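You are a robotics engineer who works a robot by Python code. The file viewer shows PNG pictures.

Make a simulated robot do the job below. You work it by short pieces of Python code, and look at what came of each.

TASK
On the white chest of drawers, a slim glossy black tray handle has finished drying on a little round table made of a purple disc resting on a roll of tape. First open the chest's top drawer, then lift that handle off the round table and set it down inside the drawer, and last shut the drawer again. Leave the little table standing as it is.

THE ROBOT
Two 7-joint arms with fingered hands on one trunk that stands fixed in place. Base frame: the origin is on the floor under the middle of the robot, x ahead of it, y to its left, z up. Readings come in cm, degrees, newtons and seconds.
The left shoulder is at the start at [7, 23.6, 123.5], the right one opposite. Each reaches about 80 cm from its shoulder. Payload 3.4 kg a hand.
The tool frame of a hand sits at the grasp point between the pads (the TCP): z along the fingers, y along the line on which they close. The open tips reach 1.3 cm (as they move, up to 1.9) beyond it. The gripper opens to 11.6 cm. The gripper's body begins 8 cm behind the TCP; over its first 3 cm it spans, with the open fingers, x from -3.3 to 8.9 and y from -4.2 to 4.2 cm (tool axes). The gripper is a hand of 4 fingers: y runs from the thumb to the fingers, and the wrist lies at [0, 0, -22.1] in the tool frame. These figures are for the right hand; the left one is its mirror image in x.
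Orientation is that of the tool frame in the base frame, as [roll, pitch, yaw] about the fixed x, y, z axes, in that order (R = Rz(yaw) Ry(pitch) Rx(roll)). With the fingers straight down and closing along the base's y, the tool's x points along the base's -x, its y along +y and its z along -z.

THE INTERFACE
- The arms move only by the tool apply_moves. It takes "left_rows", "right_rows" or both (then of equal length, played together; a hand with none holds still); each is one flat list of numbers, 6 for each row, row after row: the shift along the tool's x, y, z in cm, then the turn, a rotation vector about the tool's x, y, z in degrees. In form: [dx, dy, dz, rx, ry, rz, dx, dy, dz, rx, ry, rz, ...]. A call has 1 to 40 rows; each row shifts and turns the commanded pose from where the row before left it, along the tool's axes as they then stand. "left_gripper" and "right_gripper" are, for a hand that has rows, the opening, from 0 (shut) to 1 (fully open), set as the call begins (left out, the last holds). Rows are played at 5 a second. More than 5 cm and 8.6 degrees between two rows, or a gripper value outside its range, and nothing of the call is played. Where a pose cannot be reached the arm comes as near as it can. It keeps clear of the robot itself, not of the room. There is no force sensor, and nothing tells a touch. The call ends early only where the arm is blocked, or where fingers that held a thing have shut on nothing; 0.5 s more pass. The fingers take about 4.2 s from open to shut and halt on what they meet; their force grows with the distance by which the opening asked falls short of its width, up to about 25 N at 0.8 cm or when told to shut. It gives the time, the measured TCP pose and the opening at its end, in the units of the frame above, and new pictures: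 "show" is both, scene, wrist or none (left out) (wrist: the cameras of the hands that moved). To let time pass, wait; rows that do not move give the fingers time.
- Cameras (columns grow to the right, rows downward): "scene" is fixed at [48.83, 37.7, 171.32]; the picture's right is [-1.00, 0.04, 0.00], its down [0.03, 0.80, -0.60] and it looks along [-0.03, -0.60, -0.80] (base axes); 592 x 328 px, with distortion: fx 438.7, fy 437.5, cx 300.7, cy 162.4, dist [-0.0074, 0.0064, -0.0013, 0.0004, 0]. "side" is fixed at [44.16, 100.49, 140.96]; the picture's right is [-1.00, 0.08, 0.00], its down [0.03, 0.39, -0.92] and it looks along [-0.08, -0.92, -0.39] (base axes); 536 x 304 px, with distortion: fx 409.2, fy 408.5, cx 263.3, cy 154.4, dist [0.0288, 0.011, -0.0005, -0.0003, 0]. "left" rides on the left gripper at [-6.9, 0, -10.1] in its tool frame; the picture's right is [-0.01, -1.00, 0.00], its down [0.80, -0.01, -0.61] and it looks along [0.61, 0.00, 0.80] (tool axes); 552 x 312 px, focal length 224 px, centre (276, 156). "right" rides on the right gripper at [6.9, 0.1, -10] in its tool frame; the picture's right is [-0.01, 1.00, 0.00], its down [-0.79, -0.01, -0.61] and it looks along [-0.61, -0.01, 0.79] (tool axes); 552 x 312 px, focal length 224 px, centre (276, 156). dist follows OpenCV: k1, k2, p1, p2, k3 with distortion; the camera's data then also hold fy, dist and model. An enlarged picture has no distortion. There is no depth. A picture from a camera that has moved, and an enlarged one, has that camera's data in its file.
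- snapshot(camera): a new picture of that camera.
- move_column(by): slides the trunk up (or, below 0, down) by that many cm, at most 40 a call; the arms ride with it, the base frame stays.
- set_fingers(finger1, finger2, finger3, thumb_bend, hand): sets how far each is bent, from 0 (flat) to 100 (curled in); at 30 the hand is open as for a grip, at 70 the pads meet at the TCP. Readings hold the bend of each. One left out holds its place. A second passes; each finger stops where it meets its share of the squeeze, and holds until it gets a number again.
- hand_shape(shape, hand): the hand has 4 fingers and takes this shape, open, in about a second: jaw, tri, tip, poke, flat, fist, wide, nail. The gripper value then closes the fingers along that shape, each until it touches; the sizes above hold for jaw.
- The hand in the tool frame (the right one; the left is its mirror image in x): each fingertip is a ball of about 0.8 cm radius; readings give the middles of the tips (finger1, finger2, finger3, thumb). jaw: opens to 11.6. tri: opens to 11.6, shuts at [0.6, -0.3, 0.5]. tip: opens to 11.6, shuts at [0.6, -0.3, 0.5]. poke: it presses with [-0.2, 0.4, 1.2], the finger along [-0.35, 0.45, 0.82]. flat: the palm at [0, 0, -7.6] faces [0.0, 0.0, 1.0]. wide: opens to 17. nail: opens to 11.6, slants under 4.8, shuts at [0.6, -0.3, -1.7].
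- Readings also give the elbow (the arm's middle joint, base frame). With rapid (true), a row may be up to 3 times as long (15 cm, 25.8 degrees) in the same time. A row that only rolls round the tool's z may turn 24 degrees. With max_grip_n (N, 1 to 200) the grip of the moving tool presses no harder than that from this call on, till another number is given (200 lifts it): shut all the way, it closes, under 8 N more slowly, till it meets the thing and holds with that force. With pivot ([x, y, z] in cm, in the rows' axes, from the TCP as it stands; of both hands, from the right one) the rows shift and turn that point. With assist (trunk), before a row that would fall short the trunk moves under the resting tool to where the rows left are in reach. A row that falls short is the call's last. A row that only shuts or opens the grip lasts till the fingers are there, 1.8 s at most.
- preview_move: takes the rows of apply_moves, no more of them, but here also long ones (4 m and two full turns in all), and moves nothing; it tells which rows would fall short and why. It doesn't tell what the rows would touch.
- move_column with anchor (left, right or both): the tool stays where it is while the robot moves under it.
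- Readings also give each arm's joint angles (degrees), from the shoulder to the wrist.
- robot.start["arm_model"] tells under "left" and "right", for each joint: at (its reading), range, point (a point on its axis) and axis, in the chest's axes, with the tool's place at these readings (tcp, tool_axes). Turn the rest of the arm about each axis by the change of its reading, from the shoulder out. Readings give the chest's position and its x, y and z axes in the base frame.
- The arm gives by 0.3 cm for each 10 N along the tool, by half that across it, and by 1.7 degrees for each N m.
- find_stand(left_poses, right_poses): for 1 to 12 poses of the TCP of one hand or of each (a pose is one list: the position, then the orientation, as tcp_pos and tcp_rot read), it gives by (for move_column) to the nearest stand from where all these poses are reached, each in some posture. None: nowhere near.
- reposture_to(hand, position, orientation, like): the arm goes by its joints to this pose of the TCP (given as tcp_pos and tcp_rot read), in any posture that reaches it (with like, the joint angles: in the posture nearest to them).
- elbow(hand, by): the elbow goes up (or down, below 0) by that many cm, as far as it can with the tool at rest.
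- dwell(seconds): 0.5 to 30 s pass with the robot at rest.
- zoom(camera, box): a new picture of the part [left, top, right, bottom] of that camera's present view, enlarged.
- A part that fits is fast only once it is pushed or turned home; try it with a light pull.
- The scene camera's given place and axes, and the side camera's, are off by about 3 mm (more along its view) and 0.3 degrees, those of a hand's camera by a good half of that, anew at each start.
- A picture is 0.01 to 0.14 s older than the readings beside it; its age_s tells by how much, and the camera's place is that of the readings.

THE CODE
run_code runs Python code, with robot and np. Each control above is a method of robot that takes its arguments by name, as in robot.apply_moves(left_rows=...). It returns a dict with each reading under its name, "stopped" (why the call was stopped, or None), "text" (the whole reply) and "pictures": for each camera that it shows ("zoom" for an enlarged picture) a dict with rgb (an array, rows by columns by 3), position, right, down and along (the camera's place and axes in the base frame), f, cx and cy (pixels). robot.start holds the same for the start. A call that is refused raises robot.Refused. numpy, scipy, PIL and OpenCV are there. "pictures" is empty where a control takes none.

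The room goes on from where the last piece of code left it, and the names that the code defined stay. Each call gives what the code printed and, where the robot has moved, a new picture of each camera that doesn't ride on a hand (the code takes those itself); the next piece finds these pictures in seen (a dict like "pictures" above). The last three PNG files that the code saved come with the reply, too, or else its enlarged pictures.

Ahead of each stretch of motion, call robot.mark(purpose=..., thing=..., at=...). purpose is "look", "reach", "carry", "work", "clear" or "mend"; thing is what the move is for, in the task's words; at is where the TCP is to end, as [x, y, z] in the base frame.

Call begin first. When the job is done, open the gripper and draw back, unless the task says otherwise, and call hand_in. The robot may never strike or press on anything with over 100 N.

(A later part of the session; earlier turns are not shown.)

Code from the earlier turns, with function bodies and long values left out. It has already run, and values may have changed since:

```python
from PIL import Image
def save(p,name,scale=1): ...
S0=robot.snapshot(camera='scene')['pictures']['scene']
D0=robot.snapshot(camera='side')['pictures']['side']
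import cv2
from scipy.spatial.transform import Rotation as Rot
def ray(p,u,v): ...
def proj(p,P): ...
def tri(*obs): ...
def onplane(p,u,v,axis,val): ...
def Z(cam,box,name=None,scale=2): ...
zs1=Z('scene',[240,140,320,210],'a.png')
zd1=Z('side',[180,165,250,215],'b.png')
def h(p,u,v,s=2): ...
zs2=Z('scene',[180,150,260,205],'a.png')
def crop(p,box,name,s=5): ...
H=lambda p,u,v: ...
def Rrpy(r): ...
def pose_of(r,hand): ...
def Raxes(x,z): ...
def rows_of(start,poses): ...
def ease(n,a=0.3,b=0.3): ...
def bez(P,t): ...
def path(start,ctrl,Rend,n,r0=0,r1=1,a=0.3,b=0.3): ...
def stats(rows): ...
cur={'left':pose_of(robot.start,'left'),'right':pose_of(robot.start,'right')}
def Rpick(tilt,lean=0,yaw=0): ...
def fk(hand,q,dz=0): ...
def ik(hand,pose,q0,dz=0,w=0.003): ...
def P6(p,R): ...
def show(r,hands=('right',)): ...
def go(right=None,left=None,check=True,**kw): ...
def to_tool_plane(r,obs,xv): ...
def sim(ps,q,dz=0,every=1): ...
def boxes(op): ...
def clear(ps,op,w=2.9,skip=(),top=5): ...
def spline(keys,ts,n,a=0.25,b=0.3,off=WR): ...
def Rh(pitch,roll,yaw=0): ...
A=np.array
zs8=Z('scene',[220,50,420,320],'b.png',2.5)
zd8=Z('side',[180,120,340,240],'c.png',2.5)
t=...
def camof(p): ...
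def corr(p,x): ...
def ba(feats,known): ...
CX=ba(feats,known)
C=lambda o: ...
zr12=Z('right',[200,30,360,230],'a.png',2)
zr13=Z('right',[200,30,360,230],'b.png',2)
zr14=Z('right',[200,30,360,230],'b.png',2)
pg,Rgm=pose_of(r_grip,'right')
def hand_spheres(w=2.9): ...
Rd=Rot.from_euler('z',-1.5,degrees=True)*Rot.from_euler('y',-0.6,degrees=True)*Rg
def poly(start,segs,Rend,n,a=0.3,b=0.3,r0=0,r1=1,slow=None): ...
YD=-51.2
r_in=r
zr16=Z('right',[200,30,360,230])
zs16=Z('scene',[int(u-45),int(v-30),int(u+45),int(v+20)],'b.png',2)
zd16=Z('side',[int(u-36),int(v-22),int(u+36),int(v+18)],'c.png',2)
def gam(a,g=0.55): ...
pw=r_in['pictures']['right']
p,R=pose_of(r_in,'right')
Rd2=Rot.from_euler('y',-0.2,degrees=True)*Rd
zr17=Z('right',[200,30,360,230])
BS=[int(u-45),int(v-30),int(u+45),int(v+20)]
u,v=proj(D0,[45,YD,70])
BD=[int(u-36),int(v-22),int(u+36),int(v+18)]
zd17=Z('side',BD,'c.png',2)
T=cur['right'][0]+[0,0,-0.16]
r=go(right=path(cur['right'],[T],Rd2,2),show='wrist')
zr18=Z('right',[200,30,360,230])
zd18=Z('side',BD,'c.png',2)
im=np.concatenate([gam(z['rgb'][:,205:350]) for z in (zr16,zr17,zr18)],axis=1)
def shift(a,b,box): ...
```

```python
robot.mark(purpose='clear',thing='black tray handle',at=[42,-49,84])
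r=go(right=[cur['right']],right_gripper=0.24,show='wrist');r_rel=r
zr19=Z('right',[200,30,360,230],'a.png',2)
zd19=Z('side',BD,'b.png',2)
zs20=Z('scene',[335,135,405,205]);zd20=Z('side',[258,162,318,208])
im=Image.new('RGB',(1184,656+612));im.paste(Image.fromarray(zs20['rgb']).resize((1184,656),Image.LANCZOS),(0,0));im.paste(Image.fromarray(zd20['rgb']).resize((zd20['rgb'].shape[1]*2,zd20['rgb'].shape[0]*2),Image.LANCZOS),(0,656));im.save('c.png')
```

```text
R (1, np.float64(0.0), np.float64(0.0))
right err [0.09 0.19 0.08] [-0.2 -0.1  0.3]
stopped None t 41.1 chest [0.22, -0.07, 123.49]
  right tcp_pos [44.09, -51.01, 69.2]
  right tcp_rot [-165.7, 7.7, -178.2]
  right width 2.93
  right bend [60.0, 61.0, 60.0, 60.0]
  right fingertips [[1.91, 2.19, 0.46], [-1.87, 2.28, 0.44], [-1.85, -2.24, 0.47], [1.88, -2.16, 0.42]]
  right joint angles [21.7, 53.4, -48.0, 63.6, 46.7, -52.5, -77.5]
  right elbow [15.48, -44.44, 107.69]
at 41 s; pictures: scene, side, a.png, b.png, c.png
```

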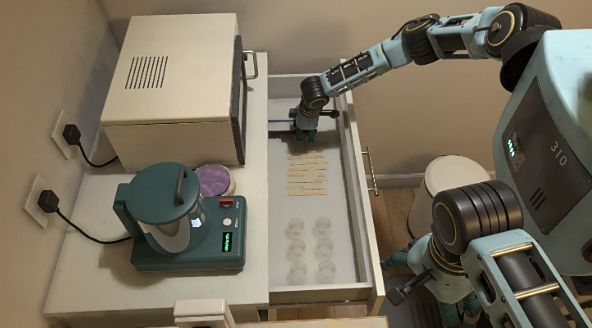

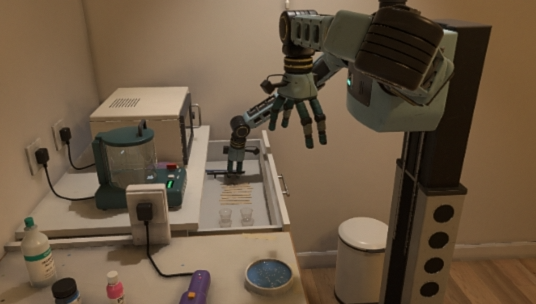

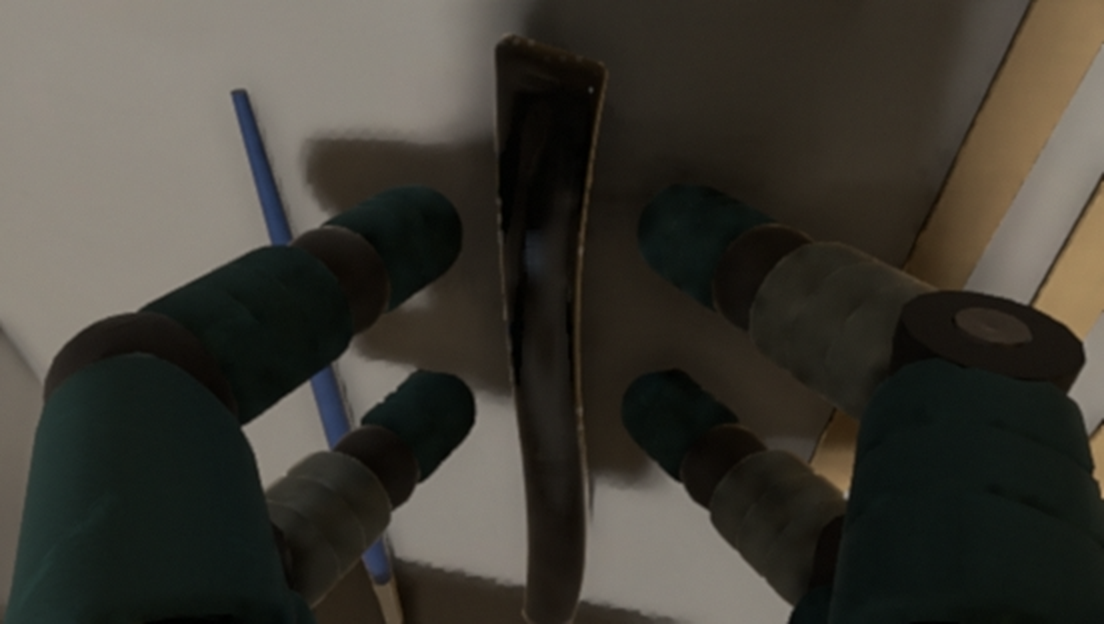

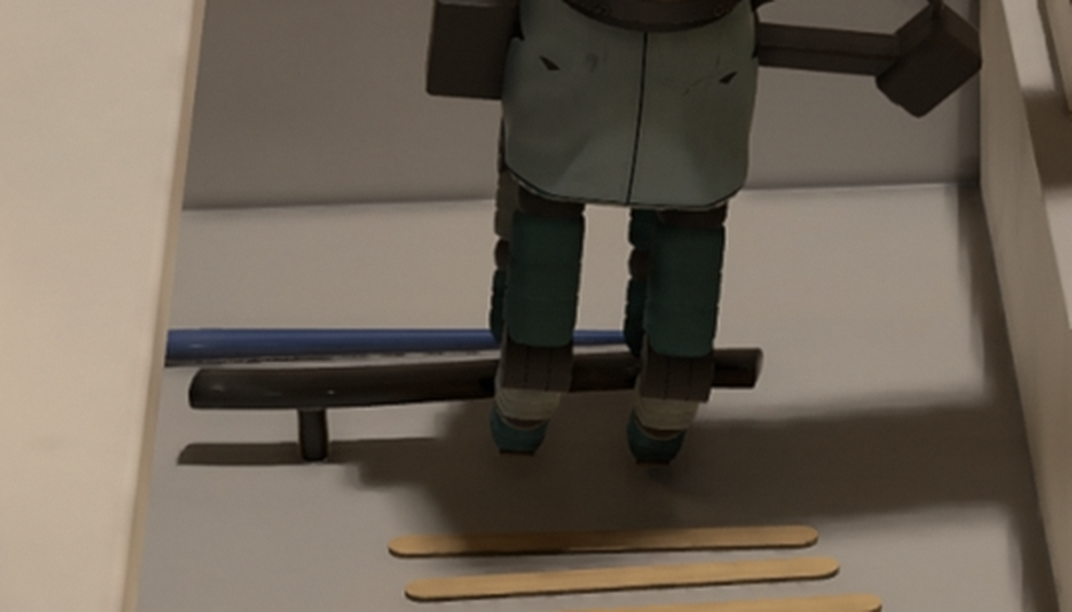

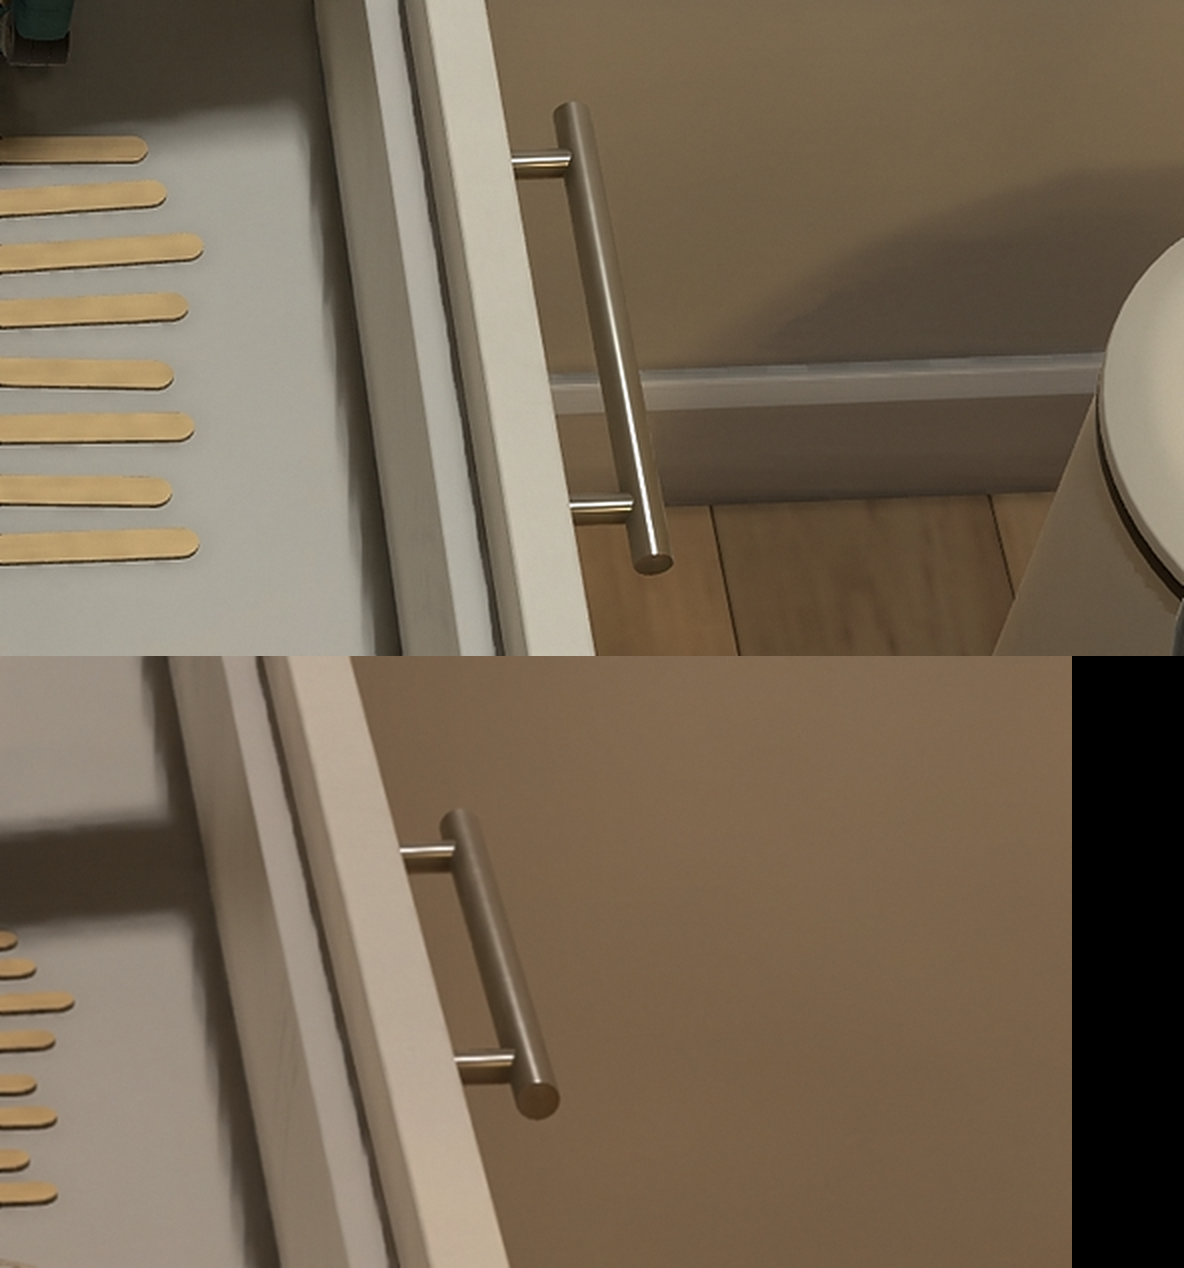

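```python
b1=tri(C(h(zs20,654,564)),C(h(zd20,539,1101-656)));b2=tri(C(h(zs20,571,112)),C(h(zd20,458,826-656)));print(b1,b2)
BAR2=(b1[0]+b2[0])/2;OP=51.09-BAR2[0];print(BAR2,OP)
Rp2=Rh(30,0);z2=Rp2.apply([0,0,1])
G2=A([BAR2[0],-33.6,71.6])-0.25*z2-A([0.05,0,0.05])
c0=cur['right']
OUT=(A([42,-48.5,83.5]),Rh(62,-74,-10))
p1=spline([c0,(c0[0]+[0,0.5,3.5],c0[1]),OUT],[0,1,3.2],11,a=0.35,b=0.25,off=A([0,0,0.]))
keys2=[OUT,(A([35,-42.5,87]),Rh(36,-48,-6)),(A([26,-37.5,86]),Rh(18,-20)),(A([20.8,-34.5,80]),Rh(20,-4)),(G2-4*z2,Rp2)]
p2=spline(keys2,[0,1.3,2.6,3.6,4.5],19,a=0.15,b=0.3,off=A([0,0,0.]))
p3=path(p2[-1],[G2],Rp2,4)
print(clear(p1,OP));print(clear(p2,OP))
rr=rows_of(c0,p1+p2+p3+[(G2+[13,0,0],Rp2),(G2+[28,0,0],Rp2)]);print(stats(rr[:66]),stats(rr[66:-12]))
print(robot.preview_move(right_rows=rr)['text'].split('\n')[0])
sim(p1+p2+p3,r['right_joint angles'])
```

```text
(array([ 25.08, -25.09,  71.72]), [0.04, 0.04]) (array([ 25.14, -41.85,  71.68]), [0.05, 0.05])
[ 25.11 -33.47  71.7 ] 25.980000000000004
[('boxfront', (1.66, 0, 'cam')), ('front', (2.91, 0, 'cam')), ('top', (5.39, 2, 'box')), ('mwhandle', (8.44, 3, 'box')), ('mw', (11.19, 2, 'box'))]
[('bar', (2.72, 18, 'tip')), ('front', (3.63, 8, 'tip')), ('boxfront', (6.88, 18, 'tip')), ('top', (8.86, 0, 'tip')), ('mwhandle', (11.59, 0, 'tip'))]
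(11, np.float64(2.03), np.float64(7.44)) (23, np.float64(2.56), np.float64(7.61))
every row is in reach
0 [ 44.  -51.2  69.4] [ 22.1  53.1 -47.9  62.9  47.2 -52.7 -78.3] 0.0 [ 15.6 -44.2 107.4]
1 [ 44.  -51.1  70.1] [ 22.   54.2 -47.8  64.8  47.2 -53.9 -77.7] 0.0 [ 15.5 -44.5 107.8]
2 [ 44.1 -50.9  71.1] [ 21.9  55.8 -47.6  67.8  47.4 -55.7 -76.9] 0.0 [ 15.2 -45.  108.3]
3 [ 44.  -50.7  72.5] [ 21.2  58.2 -46.9  71.7  48.1 -57.  -75.2] 0.0 [ 14.7 -45.7 109.1]
4 [ 43.9 -50.5  74. ] [ 19.1  61.7 -45.5  76.8  49.7 -56.6 -71.7] 0.0 [ 13.8 -46.7 110.2]
5 [ 43.6 -50.1  75.7] [ 15.8  66.4 -43.5  82.6  52.2 -54.1 -66.2] 0.0 [ 12.5 -47.8 111.8]
6 [ 43.3 -49.8  77.6] [ 11.7  72.1 -41.7  88.6  54.8 -49.4 -58.9] 0.0 [ 11.2 -49.  113.9]
7 [ 42.9 -49.4  79.5] [  7.5  78.8 -40.8  94.6  56.7 -42.7 -49.5] 0.0 [ 10.1 -50.  116.7]
8 [ 42.5 -48.9  81.4] [  4.3  85.8 -41.6 100.1  56.4 -34.9 -38.1] 0.0 [  9.5 -50.7 119.8]
9 [ 42.1 -48.6  82.9] [  3.2  91.1 -43.3 104.1  53.8 -29.3 -27.7] 0.0 [  9.2 -51.  122.2]
10 [ 42.  -48.5  83.5] [  3.1  93.  -44.1 105.6  52.2 -27.5 -23.5] 0.0 [  9.1 -51.  123. ]
11 [ 41.6 -48.1  83.7] [  3.2  94.7 -46.1 107.5  46.9 -25.  -16.1] 0.0 [  9.  -51.  123.8]
12 [ 40.6 -47.2  84.4] [  8.7  98.  -55.7 112.3  27.3 -21.4   7.5] 0.0 [  8.4 -51.  125.2]
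13 [ 39.2 -45.9  85.2] [ 18.8 100.5 -70.3 118.1  -1.5 -22.6  38.6] 0.01 [  7.2 -51.  126. ]
14 [ 37.7 -44.5  86. ] [ 24.  102.1 -80.5 122.9 -24.6 -28.5  63. ] 0.0 [  6.3 -50.9 126.4]
15 [ 36.1 -43.3  86.7] [ 24.8 102.7 -87.3 126.3 -40.8 -36.6  80.2] 0.0 [  5.8 -50.9 126.5]
16 [ 34.3 -42.1  87.2] [ 23.6 102.3 -92.6 128.1 -53.3 -45.2  93.2] 0.0 [  5.7 -50.9 126.2]
17 [ 32.4 -40.9  87.4] [ 21.4 100.8 -97.1 128.2 -63.7 -53.8 104.1] 0.0 [  5.9 -51.  125.5]
18 [ 30.5 -39.8  87.4] [  18.8   98.1 -101.   126.8  -71.9  -62.2  113.2] 0.0 [  6.2 -51.  124.3]
19 [ 28.4 -38.8  87. ] [  16.2   94.5 -104.2  124.3  -78.   -70.1  120.6] 0.0 [  6.5 -51.1 122.7]
20 [ 26.4 -37.7  86.2] [  13.7   90.1 -106.7  121.2  -81.8  -77.   126.7] 0.0 [  6.9 -50.9 120.7]
21 [ 24.5 -36.7  85. ] [  11.2   85.2 -108.6  117.8  -83.7  -82.4  131.8] 0.0 [  7.1 -50.6 118.4]
22 [ 22.8 -35.8  83.4] [   9.1   80.5 -109.7  114.3  -83.8  -86.   136.2] 0.0 [  7.2 -50.1 116.3]
23 [ 21.4 -35.   81.5] [   7.5   76.4 -110.3  111.1  -82.8  -87.4  139.8] 0.0 [  7.2 -49.5 114.4]
24 [ 20.7 -34.4  79.5] [   6.8   73.4 -110.3  108.6  -80.9  -86.7  142.5] 0.0 [  7.3 -49.  113. ]
25 [ 20.6 -34.   77.6] [   6.9   71.4 -110.   106.8  -78.5  -84.2  143.8] 0.0 [  7.4 -48.6 112.2]
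26 [ 20.8 -33.8  76. ] [   7.5   70.2 -109.6  105.5  -76.1  -81.2  144.4] 0.0 [  7.6 -48.4 111.7]
27 [ 21.1 -33.7  74.7] [   8.2   69.3 -109.2  104.5  -74.1  -78.5  144.8] 0.0 [  7.8 -48.2 111.3]
28 [ 21.3 -33.6  73.9] [   8.6   68.8 -109.   103.7  -72.9  -76.8  145.1] 0.0 [  8.  -48.1 111.1]
29 [ 21.4 -33.6  73.7] [   8.8   68.5 -108.9  103.5  -72.5  -76.3  145.3] 0.0 [  8. -48. 111.]
30 [ 22.  -33.6  73.3] [   9.3   68.  -108.5  102.7  -72.   -75.4  145.4] 0.0 [  8.2 -47.9 110.8]
31 [ 23.1 -33.6  72.7] [  10.3   67.1 -107.8  101.2  -71.1  -73.9  145.6] 0.0 [  8.5 -47.7 110.4]
32 [ 24.2 -33.6  72. ] [  11.2   66.1 -107.2   99.7  -70.2  -72.3  145.8] 0.0 [  8.9 -47.5 110. ]
33 [ 24.8 -33.6  71.7] [  11.7   65.5 -106.8   98.8  -69.8  -71.5  145.9] 0.0 [  9.  -47.3 109.8]
at 41 s; pictures: scene, side
```

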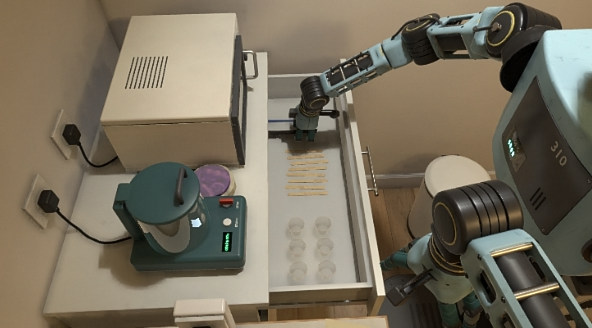

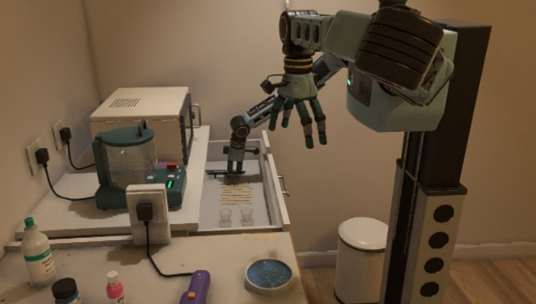

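```python
robot.mark(purpose='clear',thing='black tray handle',at=OUT[0].tolist())
r=go(right=p1,show='wrist')
zd21=Z('side',BD,'a.png',2)
keys2=[OUT,(A([35,-42.5,87]),Rh(36,-48,-6)),(A([26,-37.5,86]),Rh(18,-20)),(A([20.8,-34.5,80]),Rh(20,-4)),(G2-3.6*z2,Rh(29,0)),(G2-1.5*z2,Rp2),(G2,Rp2)]
p2=spline(keys2,[0,1.3,2.6,3.6,4.55,5.0,5.45],23,a=0.12,b=0.22,off=A([0,0,0.]))
print(clear(p2,OP,w=2.75));print([q[0].round(1).tolist() for q in p2[-7:]])
assert clear(p2,OP,w=2.75)[0][1][0]>0.5
t=robot.preview_move(right_rows=rows_of(cur['right'],p2+[(G2+[13,0,0],Rp2),(G2+[28,0,0],Rp2)]))['text'].split('\n')[0];print(t);assert t.startswith('every')
robot.mark(purpose='reach',thing="top drawer's pull",at=G2.round(2).tolist())
r=go(right=p2,show='wrist');r_b=r
save(r['pictures']['right'],'b.png',2)
zd22=Z('side',[258,152,338,208],'c.png',2)
```

```text
R (11, np.float64(2.03), np.float64(7.44))
right err [-0.03  0.04  0.14] [ 0.   0.1 -0.1]
stopped None t 43.8 chest [0.19, -0.08, 123.49]
  right tcp_pos [41.97, -48.46, 83.64]
  right tcp_rot [171.7, 26.7, 151.9]
  right width 2.93
  right bend [60.0, 60.0, 60.0, 60.0]
  right fingertips [[1.91, 2.19, 0.46], [-1.87, 2.28, 0.44], [-1.85, -2.24, 0.47], [1.88, -2.16, 0.42]]
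  right joint angles [-1.3, 93.7, -40.0, 106.2, 51.7, -27.3, -22.2]
  right elbow [8.84, -50.91, 123.55]
[('bar', (0.46, 22, 'tip')), ('front', (1.6, 22, 'tip')), ('boxfront', (3.45, 22, 'tip')), ('top', (8.88, 0, 'tip')), ('mwhandle', (11.57, 0, 'tip'))]
[[21.0, -33.7, 74.6], [21.9, -33.6, 73.3], [23.0, -33.6, 72.7], [23.9, -33.6, 72.3], [24.4, -33.6, 72.0], [24.7, -33.6, 71.7], [24.8, -33.6, 71.7]]
Traceback (most recent call last):
  File "code40", line 8, in <module>
    assert clear(p2,OP,w=2.75)[0][1][0]>0.5
           ^^^^^^^^^^^^^^^^^^^^^^^^^^^^^^^^
AssertionError
at 44 s; pictures: scene, side, a.png
```

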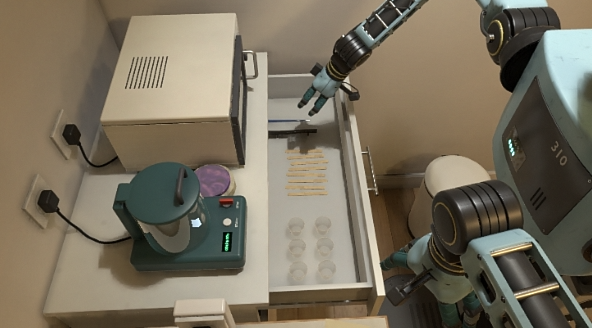

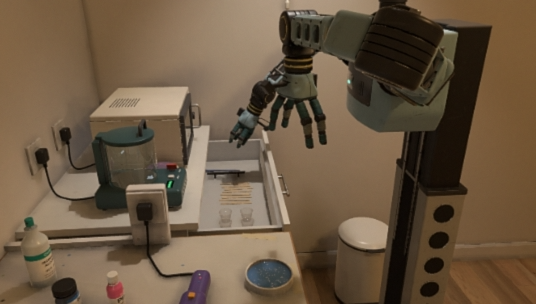

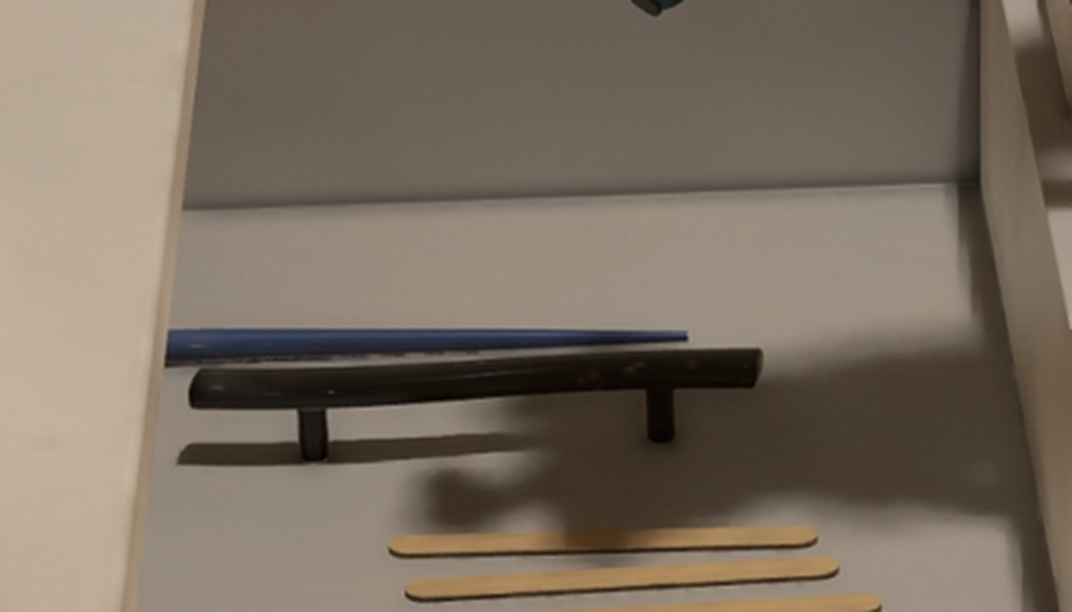

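```python
t=robot.preview_move(right_rows=rows_of(cur['right'],p2+[(G2+[13,0,0],Rp2),(G2+[28,0,0],Rp2)]))['text'].split('\n')[0];print(t);assert t.startswith('every')
robot.mark(purpose='reach',thing="top drawer's pull",at=G2.round(2).tolist())
r=go(right=p2,show='wrist');r_b=r
save(r['pictures']['right'],'b.png',2)
zd22=Z('side',[258,152,338,208],'c.png',2)
p,R=pose_of(r,'right');print('bar in tool',R.inv().apply(A([BAR2[0],p[1],71.65])-p).round(2))
```

```text
every row is in reach
R (23, np.float64(2.38), np.float64(7.27))
right err [0.03 0.02 0.06] [-0.  -0.   0.1]
stopped None t 48.7 chest [0.2, -0.16, 123.53]
  right tcp_pos [24.87, -33.58, 71.74]
  right tcp_rot [120.0, 0.0, 90.1]
  right width 2.94
  right bend [60.0, 60.0, 60.0, 60.0]
  right fingertips [[1.91, 2.19, 0.46], [-1.87, 2.28, 0.44], [-1.85, -2.24, 0.47], [1.88, -2.16, 0.42]]
  right joint angles [11.8, 65.5, -106.9, 99.0, -69.6, -71.6, 145.7]
  right elbow [8.99, -47.2, 109.83]
bar in tool [-0.    0.04  0.25]
at 49 s; pictures: scene, side, b.png, c.png
```

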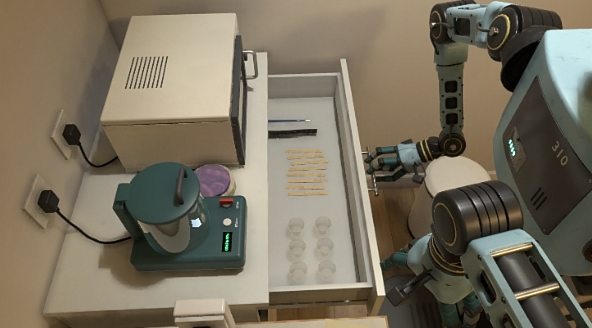

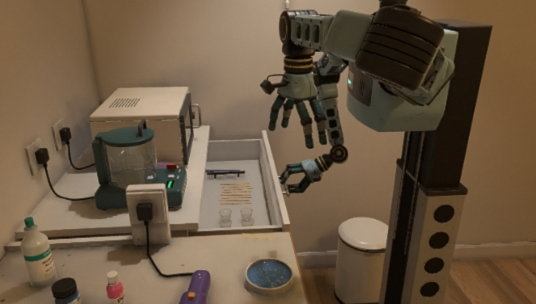

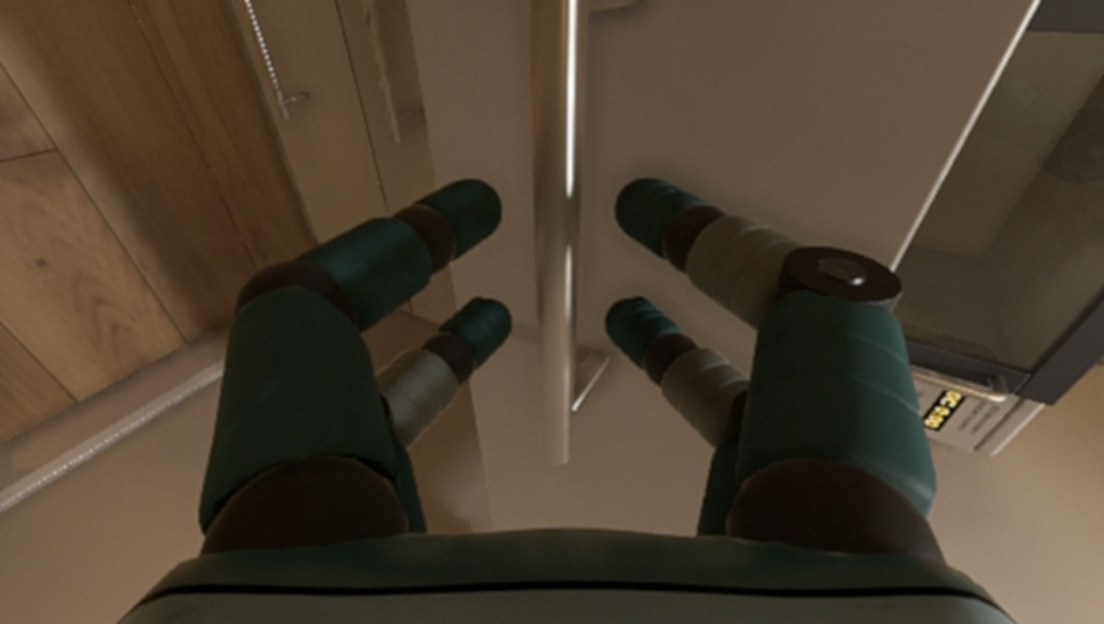

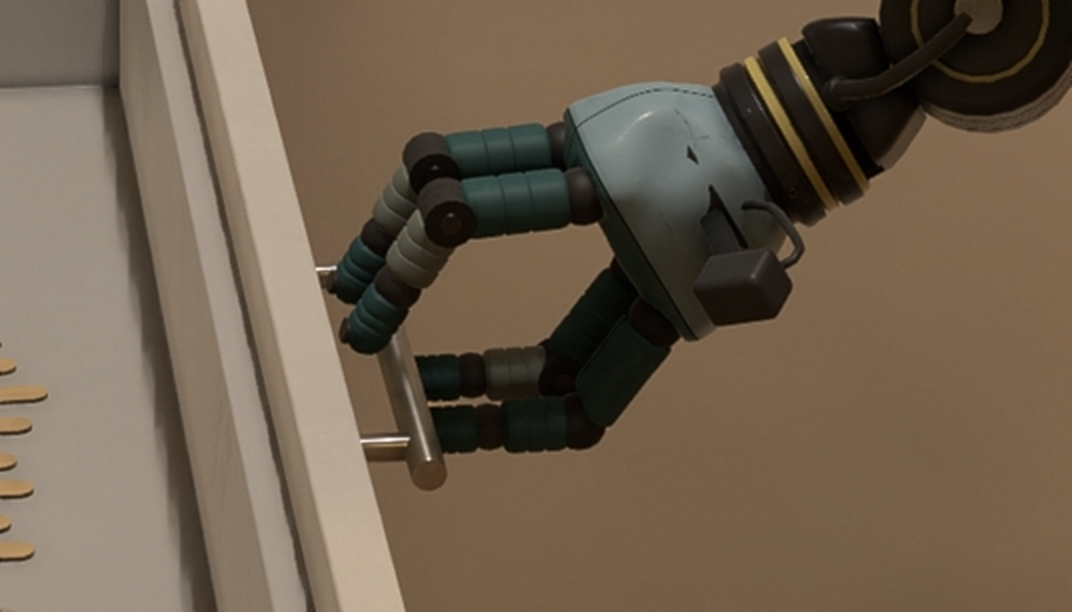

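```python
r=go(right=[cur['right']],right_gripper=0.0,max_grip_n=18,show='wrist');r_c=r
save(r['pictures']['right'],'b.png',2)
zd23=Z('side',[258,152,338,208],'c.png',2)
print('bar end shift',shift(zd22,zd23,(202,225,226,248)))
```

```text
R (1, np.float64(0.0), np.float64(0.0))
right err [0.06 0.06 0.08] [-0.  -0.   0.1]
stopped None t 50.3 chest [0.24, -0.18, 123.53]
  right tcp_pos [24.9, -33.54, 71.75]
  right tcp_rot [120.0, 0.0, 90.1]
  right width 1.01
  right bend [69.0, 69.0, 68.0, 66.0]
  right fingertips [[1.85, 1.02, 0.44], [-1.88, 1.04, 0.42], [-1.85, -1.11, 0.39], [1.8, -1.15, 0.36]]
  right joint angles [11.9, 65.4, -106.9, 99.0, -69.6, -71.6, 145.7]
  right elbow [8.88, -47.15, 109.74]
bar end shift [0. 0.]
at 50 s; pictures: scene, side, b.png, c.png
```

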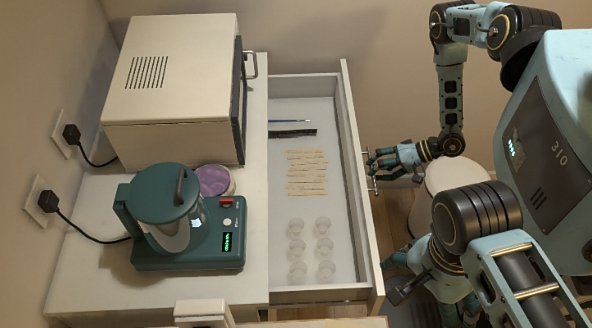

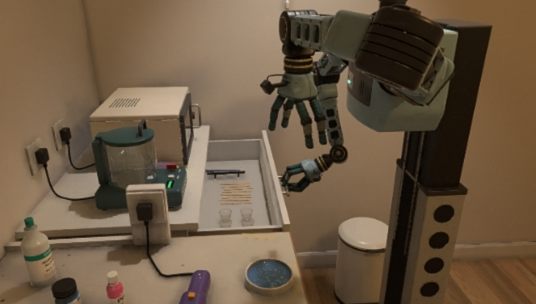

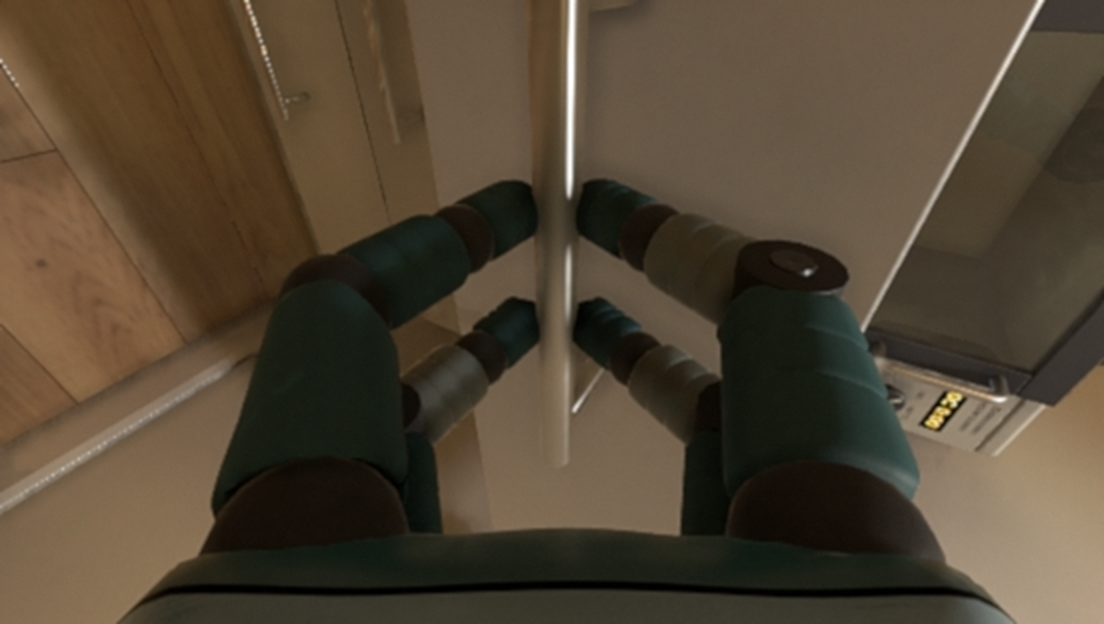

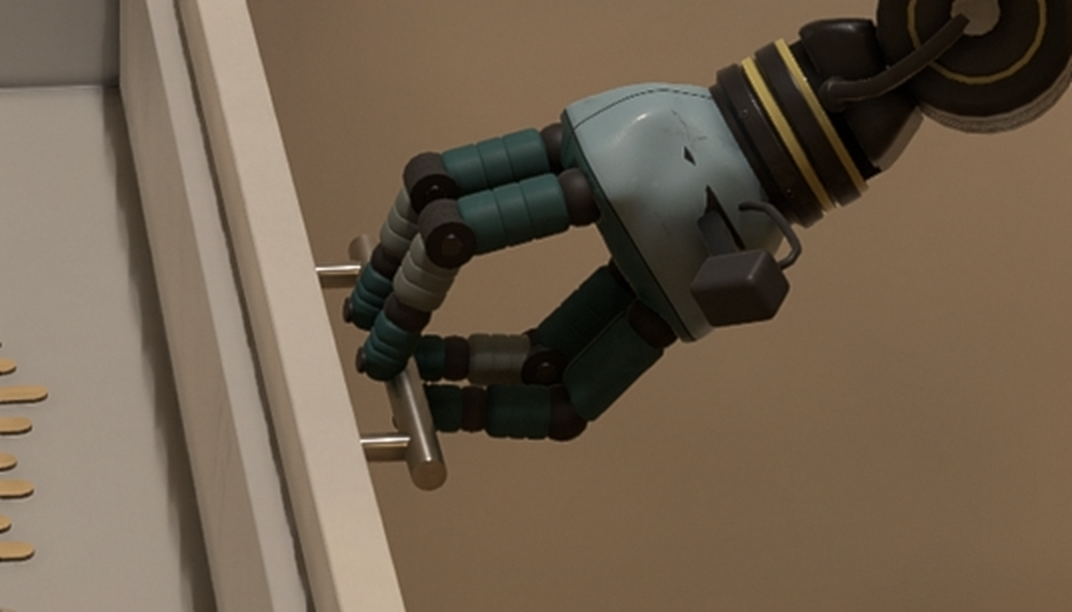

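```python
END=cur['right'][0]+[25.98,0,0]
robot.mark(purpose='work',thing='top drawer',at=END.round(2).tolist())
r=go(right=path(cur['right'],[END-[1.2,0,0]],Rp2,19,a=0.3,b=0.45),show='wrist')
save(r['pictures']['right'],'a.png',2)
zs24=Z('scene',[240,140,320,210],'b.png')
zd24=Z('side',[180,165,250,215],'c.png')
```

```text
R (19, np.float64(1.79), np.float64(0.0))
right err [-0.14 -0.04 -0.02] [-0.  -0.   0.1]
stopped None t 54.6 chest [0.25, 0.11, 123.62]
  right tcp_pos [49.48, -33.64, 71.65]
  right tcp_rot [120.0, 0.0, 90.1]
  right width 1.06
  right bend [69.0, 69.0, 68.0, 66.0]
  right fingertips [[1.85, 1.02, 0.44], [-1.88, 1.04, 0.42], [-1.93, -1.27, 0.43], [1.85, -1.24, 0.32]]
  right joint angles [33.5, 54.3, -95.5, 80.3, -52.1, -40.7, 138.0]
  right elbow [16.81, -44.35, 107.88]
at 55 s; pictures: scene, side, a.png, b.png, c.png
```

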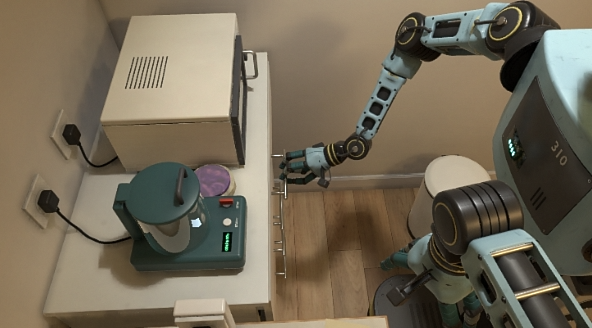

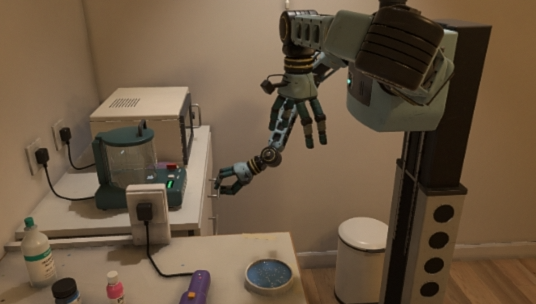

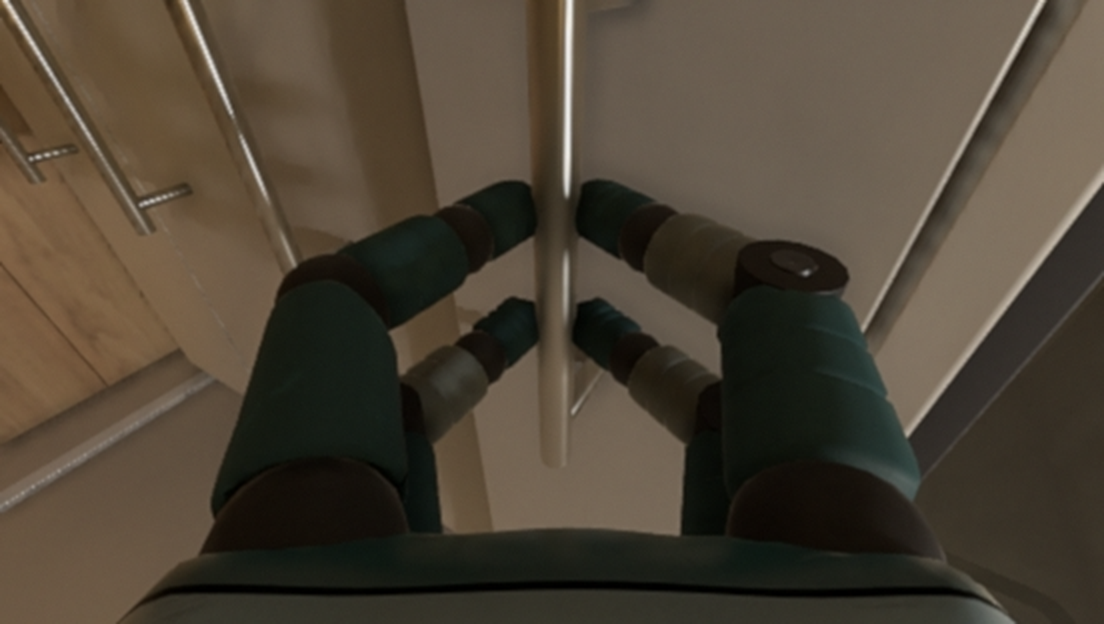

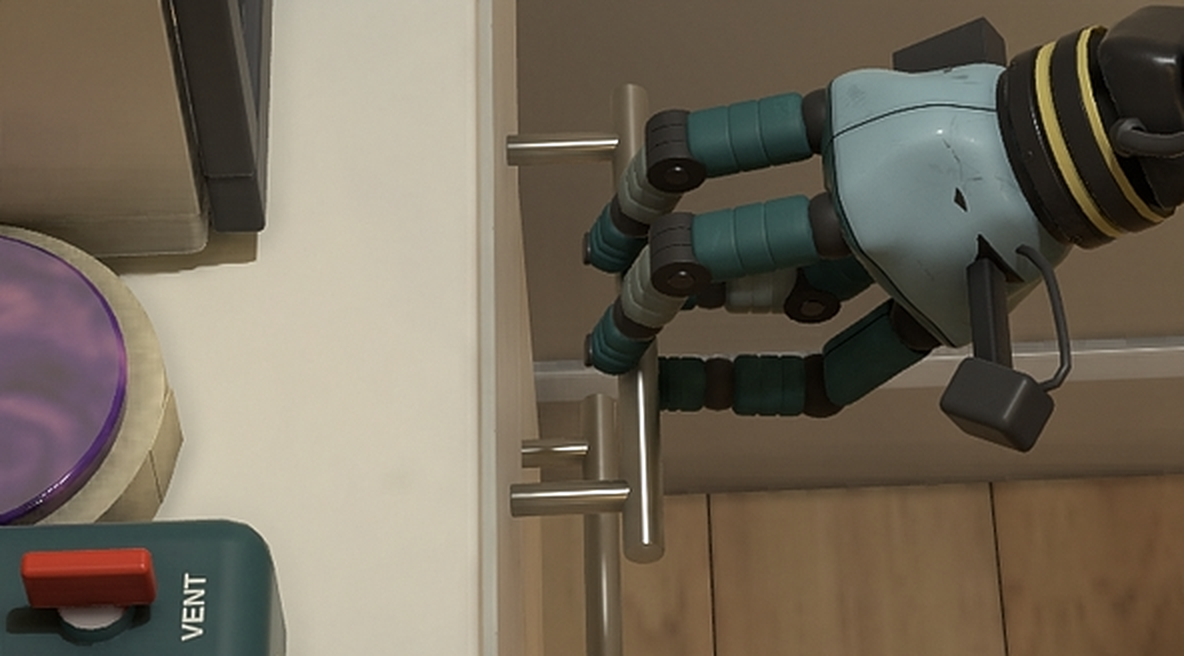

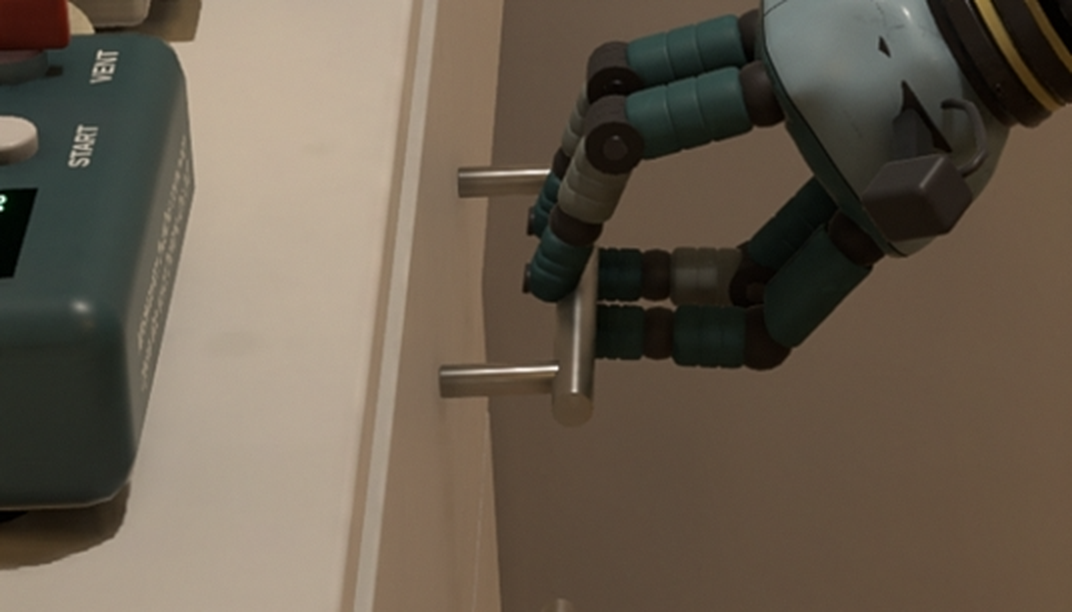

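```python
rem=onplane(*C(h(zd1,518,411)),1,-25)[0]-onplane(*C(h(zd24,572,409)),1,-25)[0];print('remaining',rem)
r=go(right=path(cur['right'],[cur['right'][0]+[rem+0.2,0,0]],Rp2,6,b=0.6),show='wrist')
zs25=Z('scene',[240,140,320,210],'b.png')
zd25=Z('side',[180,165,250,215],'c.png')
print('vs start px',shift(zd1,zd25,(190,178,275,220)),shift(zs1,zs25,(280,255,312,288)))
```

```text
remaining 1.5100000000000051
R (6, np.float64(0.42), np.float64(0.0))
right err [-0.29 -0.06  0.02] [0.1 0.2 0. ]
stopped None t 55.9 chest [0.21, 0.09, 123.61]
  right tcp_pos [51.04, -33.66, 71.69]
  right tcp_rot [120.2, -0.1, 90.0]
  right width 1.06
  right bend [69.0, 69.0, 68.0, 66.0]
  right fingertips [[1.85, 1.02, 0.44], [-1.88, 1.04, 0.42], [-1.93, -1.27, 0.43], [1.85, -1.24, 0.32]]
  right joint angles [34.5, 52.7, -94.7, 77.7, -51.3, -38.5, 137.6]
  right elbow [17.49, -43.56, 107.81]
vs start px [0. 0.] [0.16666667 0.        ]
at 56 s; pictures: scene, side, b.png, c.png
```

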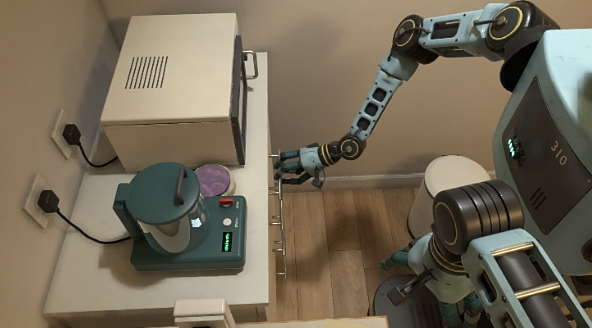

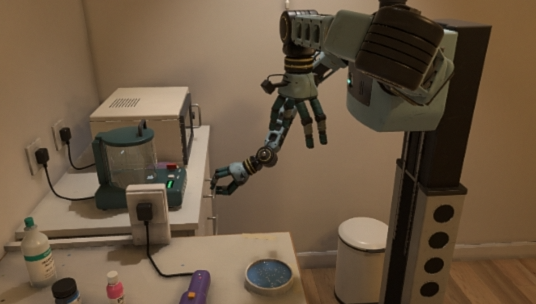

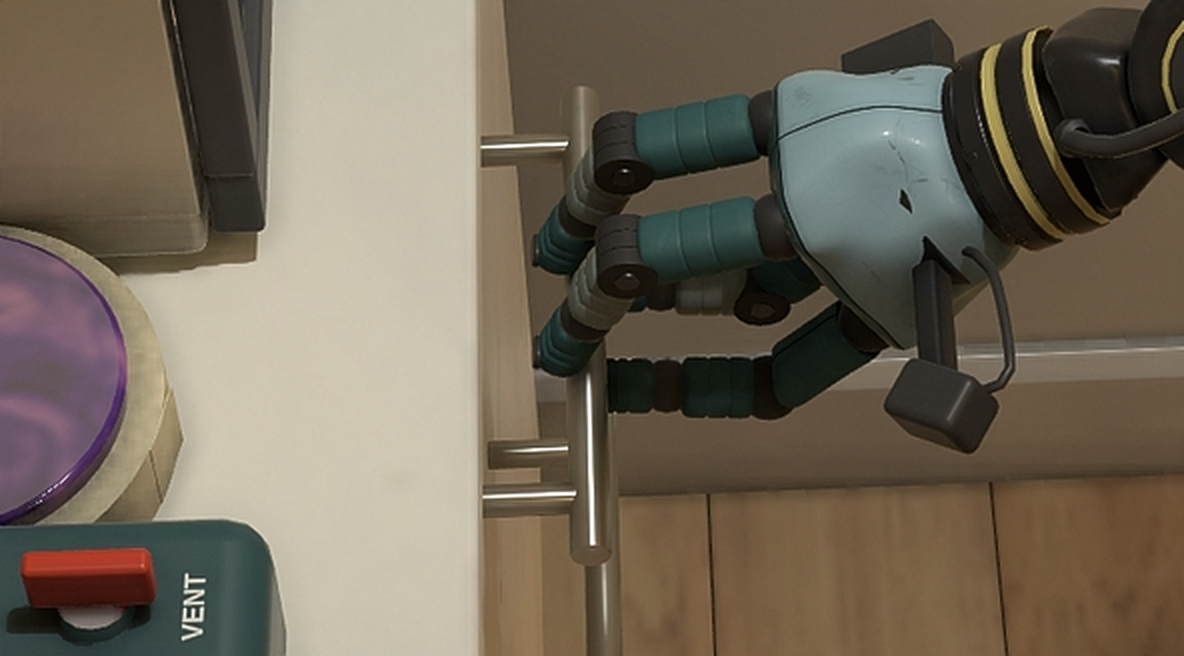

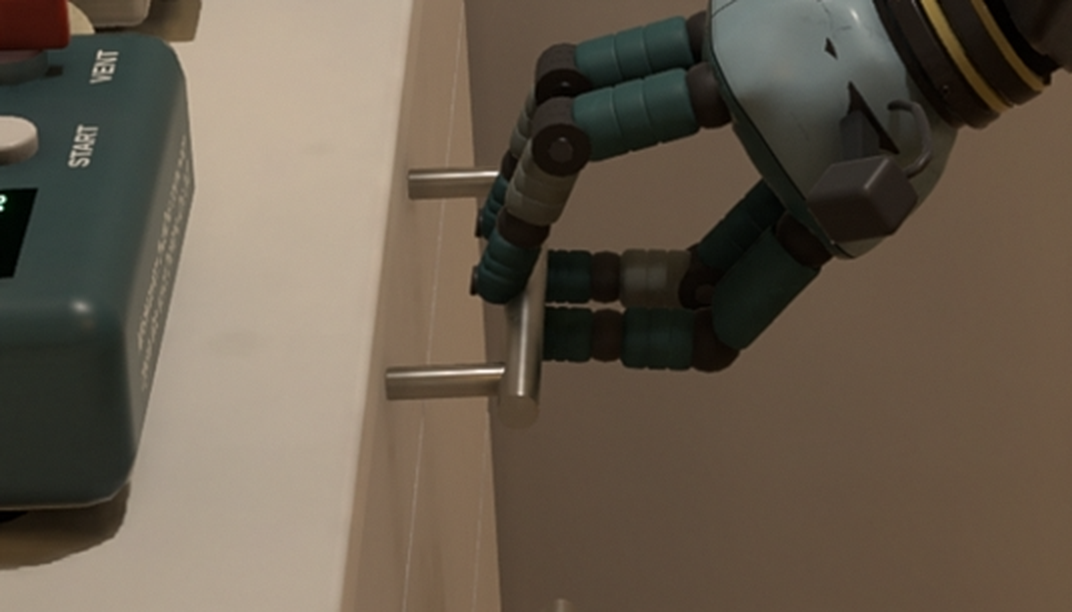

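```python
T=cur['right'][0]-14*z2
robot.mark(purpose='clear',thing="top drawer's pull",at=T.round(2).tolist())
r=go(right=[cur['right']],right_gripper=0.24)
assert r['right_width']>2.5
r=go(right=path(cur['right'],[T],Rp2,13,a=0.2,b=0.6),right_gripper=1.0,show='wrist')
zs26=Z('scene',[240,140,320,210])
zd26=Z('side',[180,165,250,215],'c.png')
zs27=Z('scene',[180,150,260,205],'a.png')
zs28=Z('scene',[100,90,290,280],'b.png',2)
print('pull vs start px',shift(zd1,zd26,(190,178,275,220)),shift(zs1,zs26,(280,255,312,288)))
print('disc vs start px',shift(zs2,zs27,(270,205,365,268)),shift(zs2,zs27,(190,78,320,118)))
```

```text
R (1, np.float64(0.0), np.float64(0.0))
right err [-0.15  0.12  0.19] [ 0.1 -0.  -0. ]
stopped None t 57.4 chest [0.28, 0.15, 123.62]
  right tcp_pos [51.18, -33.48, 71.86]
  right tcp_rot [120.0, -0.1, 90.0]
  right width 2.76
  right bend [61.0, 61.0, 60.0, 61.0]
  right fingertips [[1.86, 2.05, 0.43], [-1.88, 2.23, 0.5], [-1.87, -2.21, 0.49], [1.89, -2.15, 0.48]]
  right joint angles [34.6, 52.6, -94.6, 77.5, -51.3, -38.4, 137.5]
  right elbow [17.75, -43.3, 108.09]
R (13, np.float64(1.52), np.float64(0.0))
right err [ 0.03 -0.03  0.09] [ 0.1 -0.  -0. ]
stopped None t 60.3 chest [0.21, 0.13, 123.58]
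  right tcp_pos [39.24, -33.63, 78.77]
  right tcp_rot [120.0, -0.1, 90.0]
  right width 11.61
  right bend [30.0, 30.0, 30.0, 27.0]
  right fingertips [[1.89, 6.6, 0.58], [-1.88, 6.61, 0.49], [-1.96, -6.47, 0.5], [1.84, -6.56, 0.47]]
  right joint angles [28.3, 74.7, -98.1, 111.5, -52.9, -52.8, 131.4]
  right elbow [11.42, -49.39, 114.45]
pull vs start px [0. 0.] [0. 0.]
disc vs start px [0. 0.] [0. 0.]
at 60 s; pictures: scene, side, c.png, a.png, b.png
```

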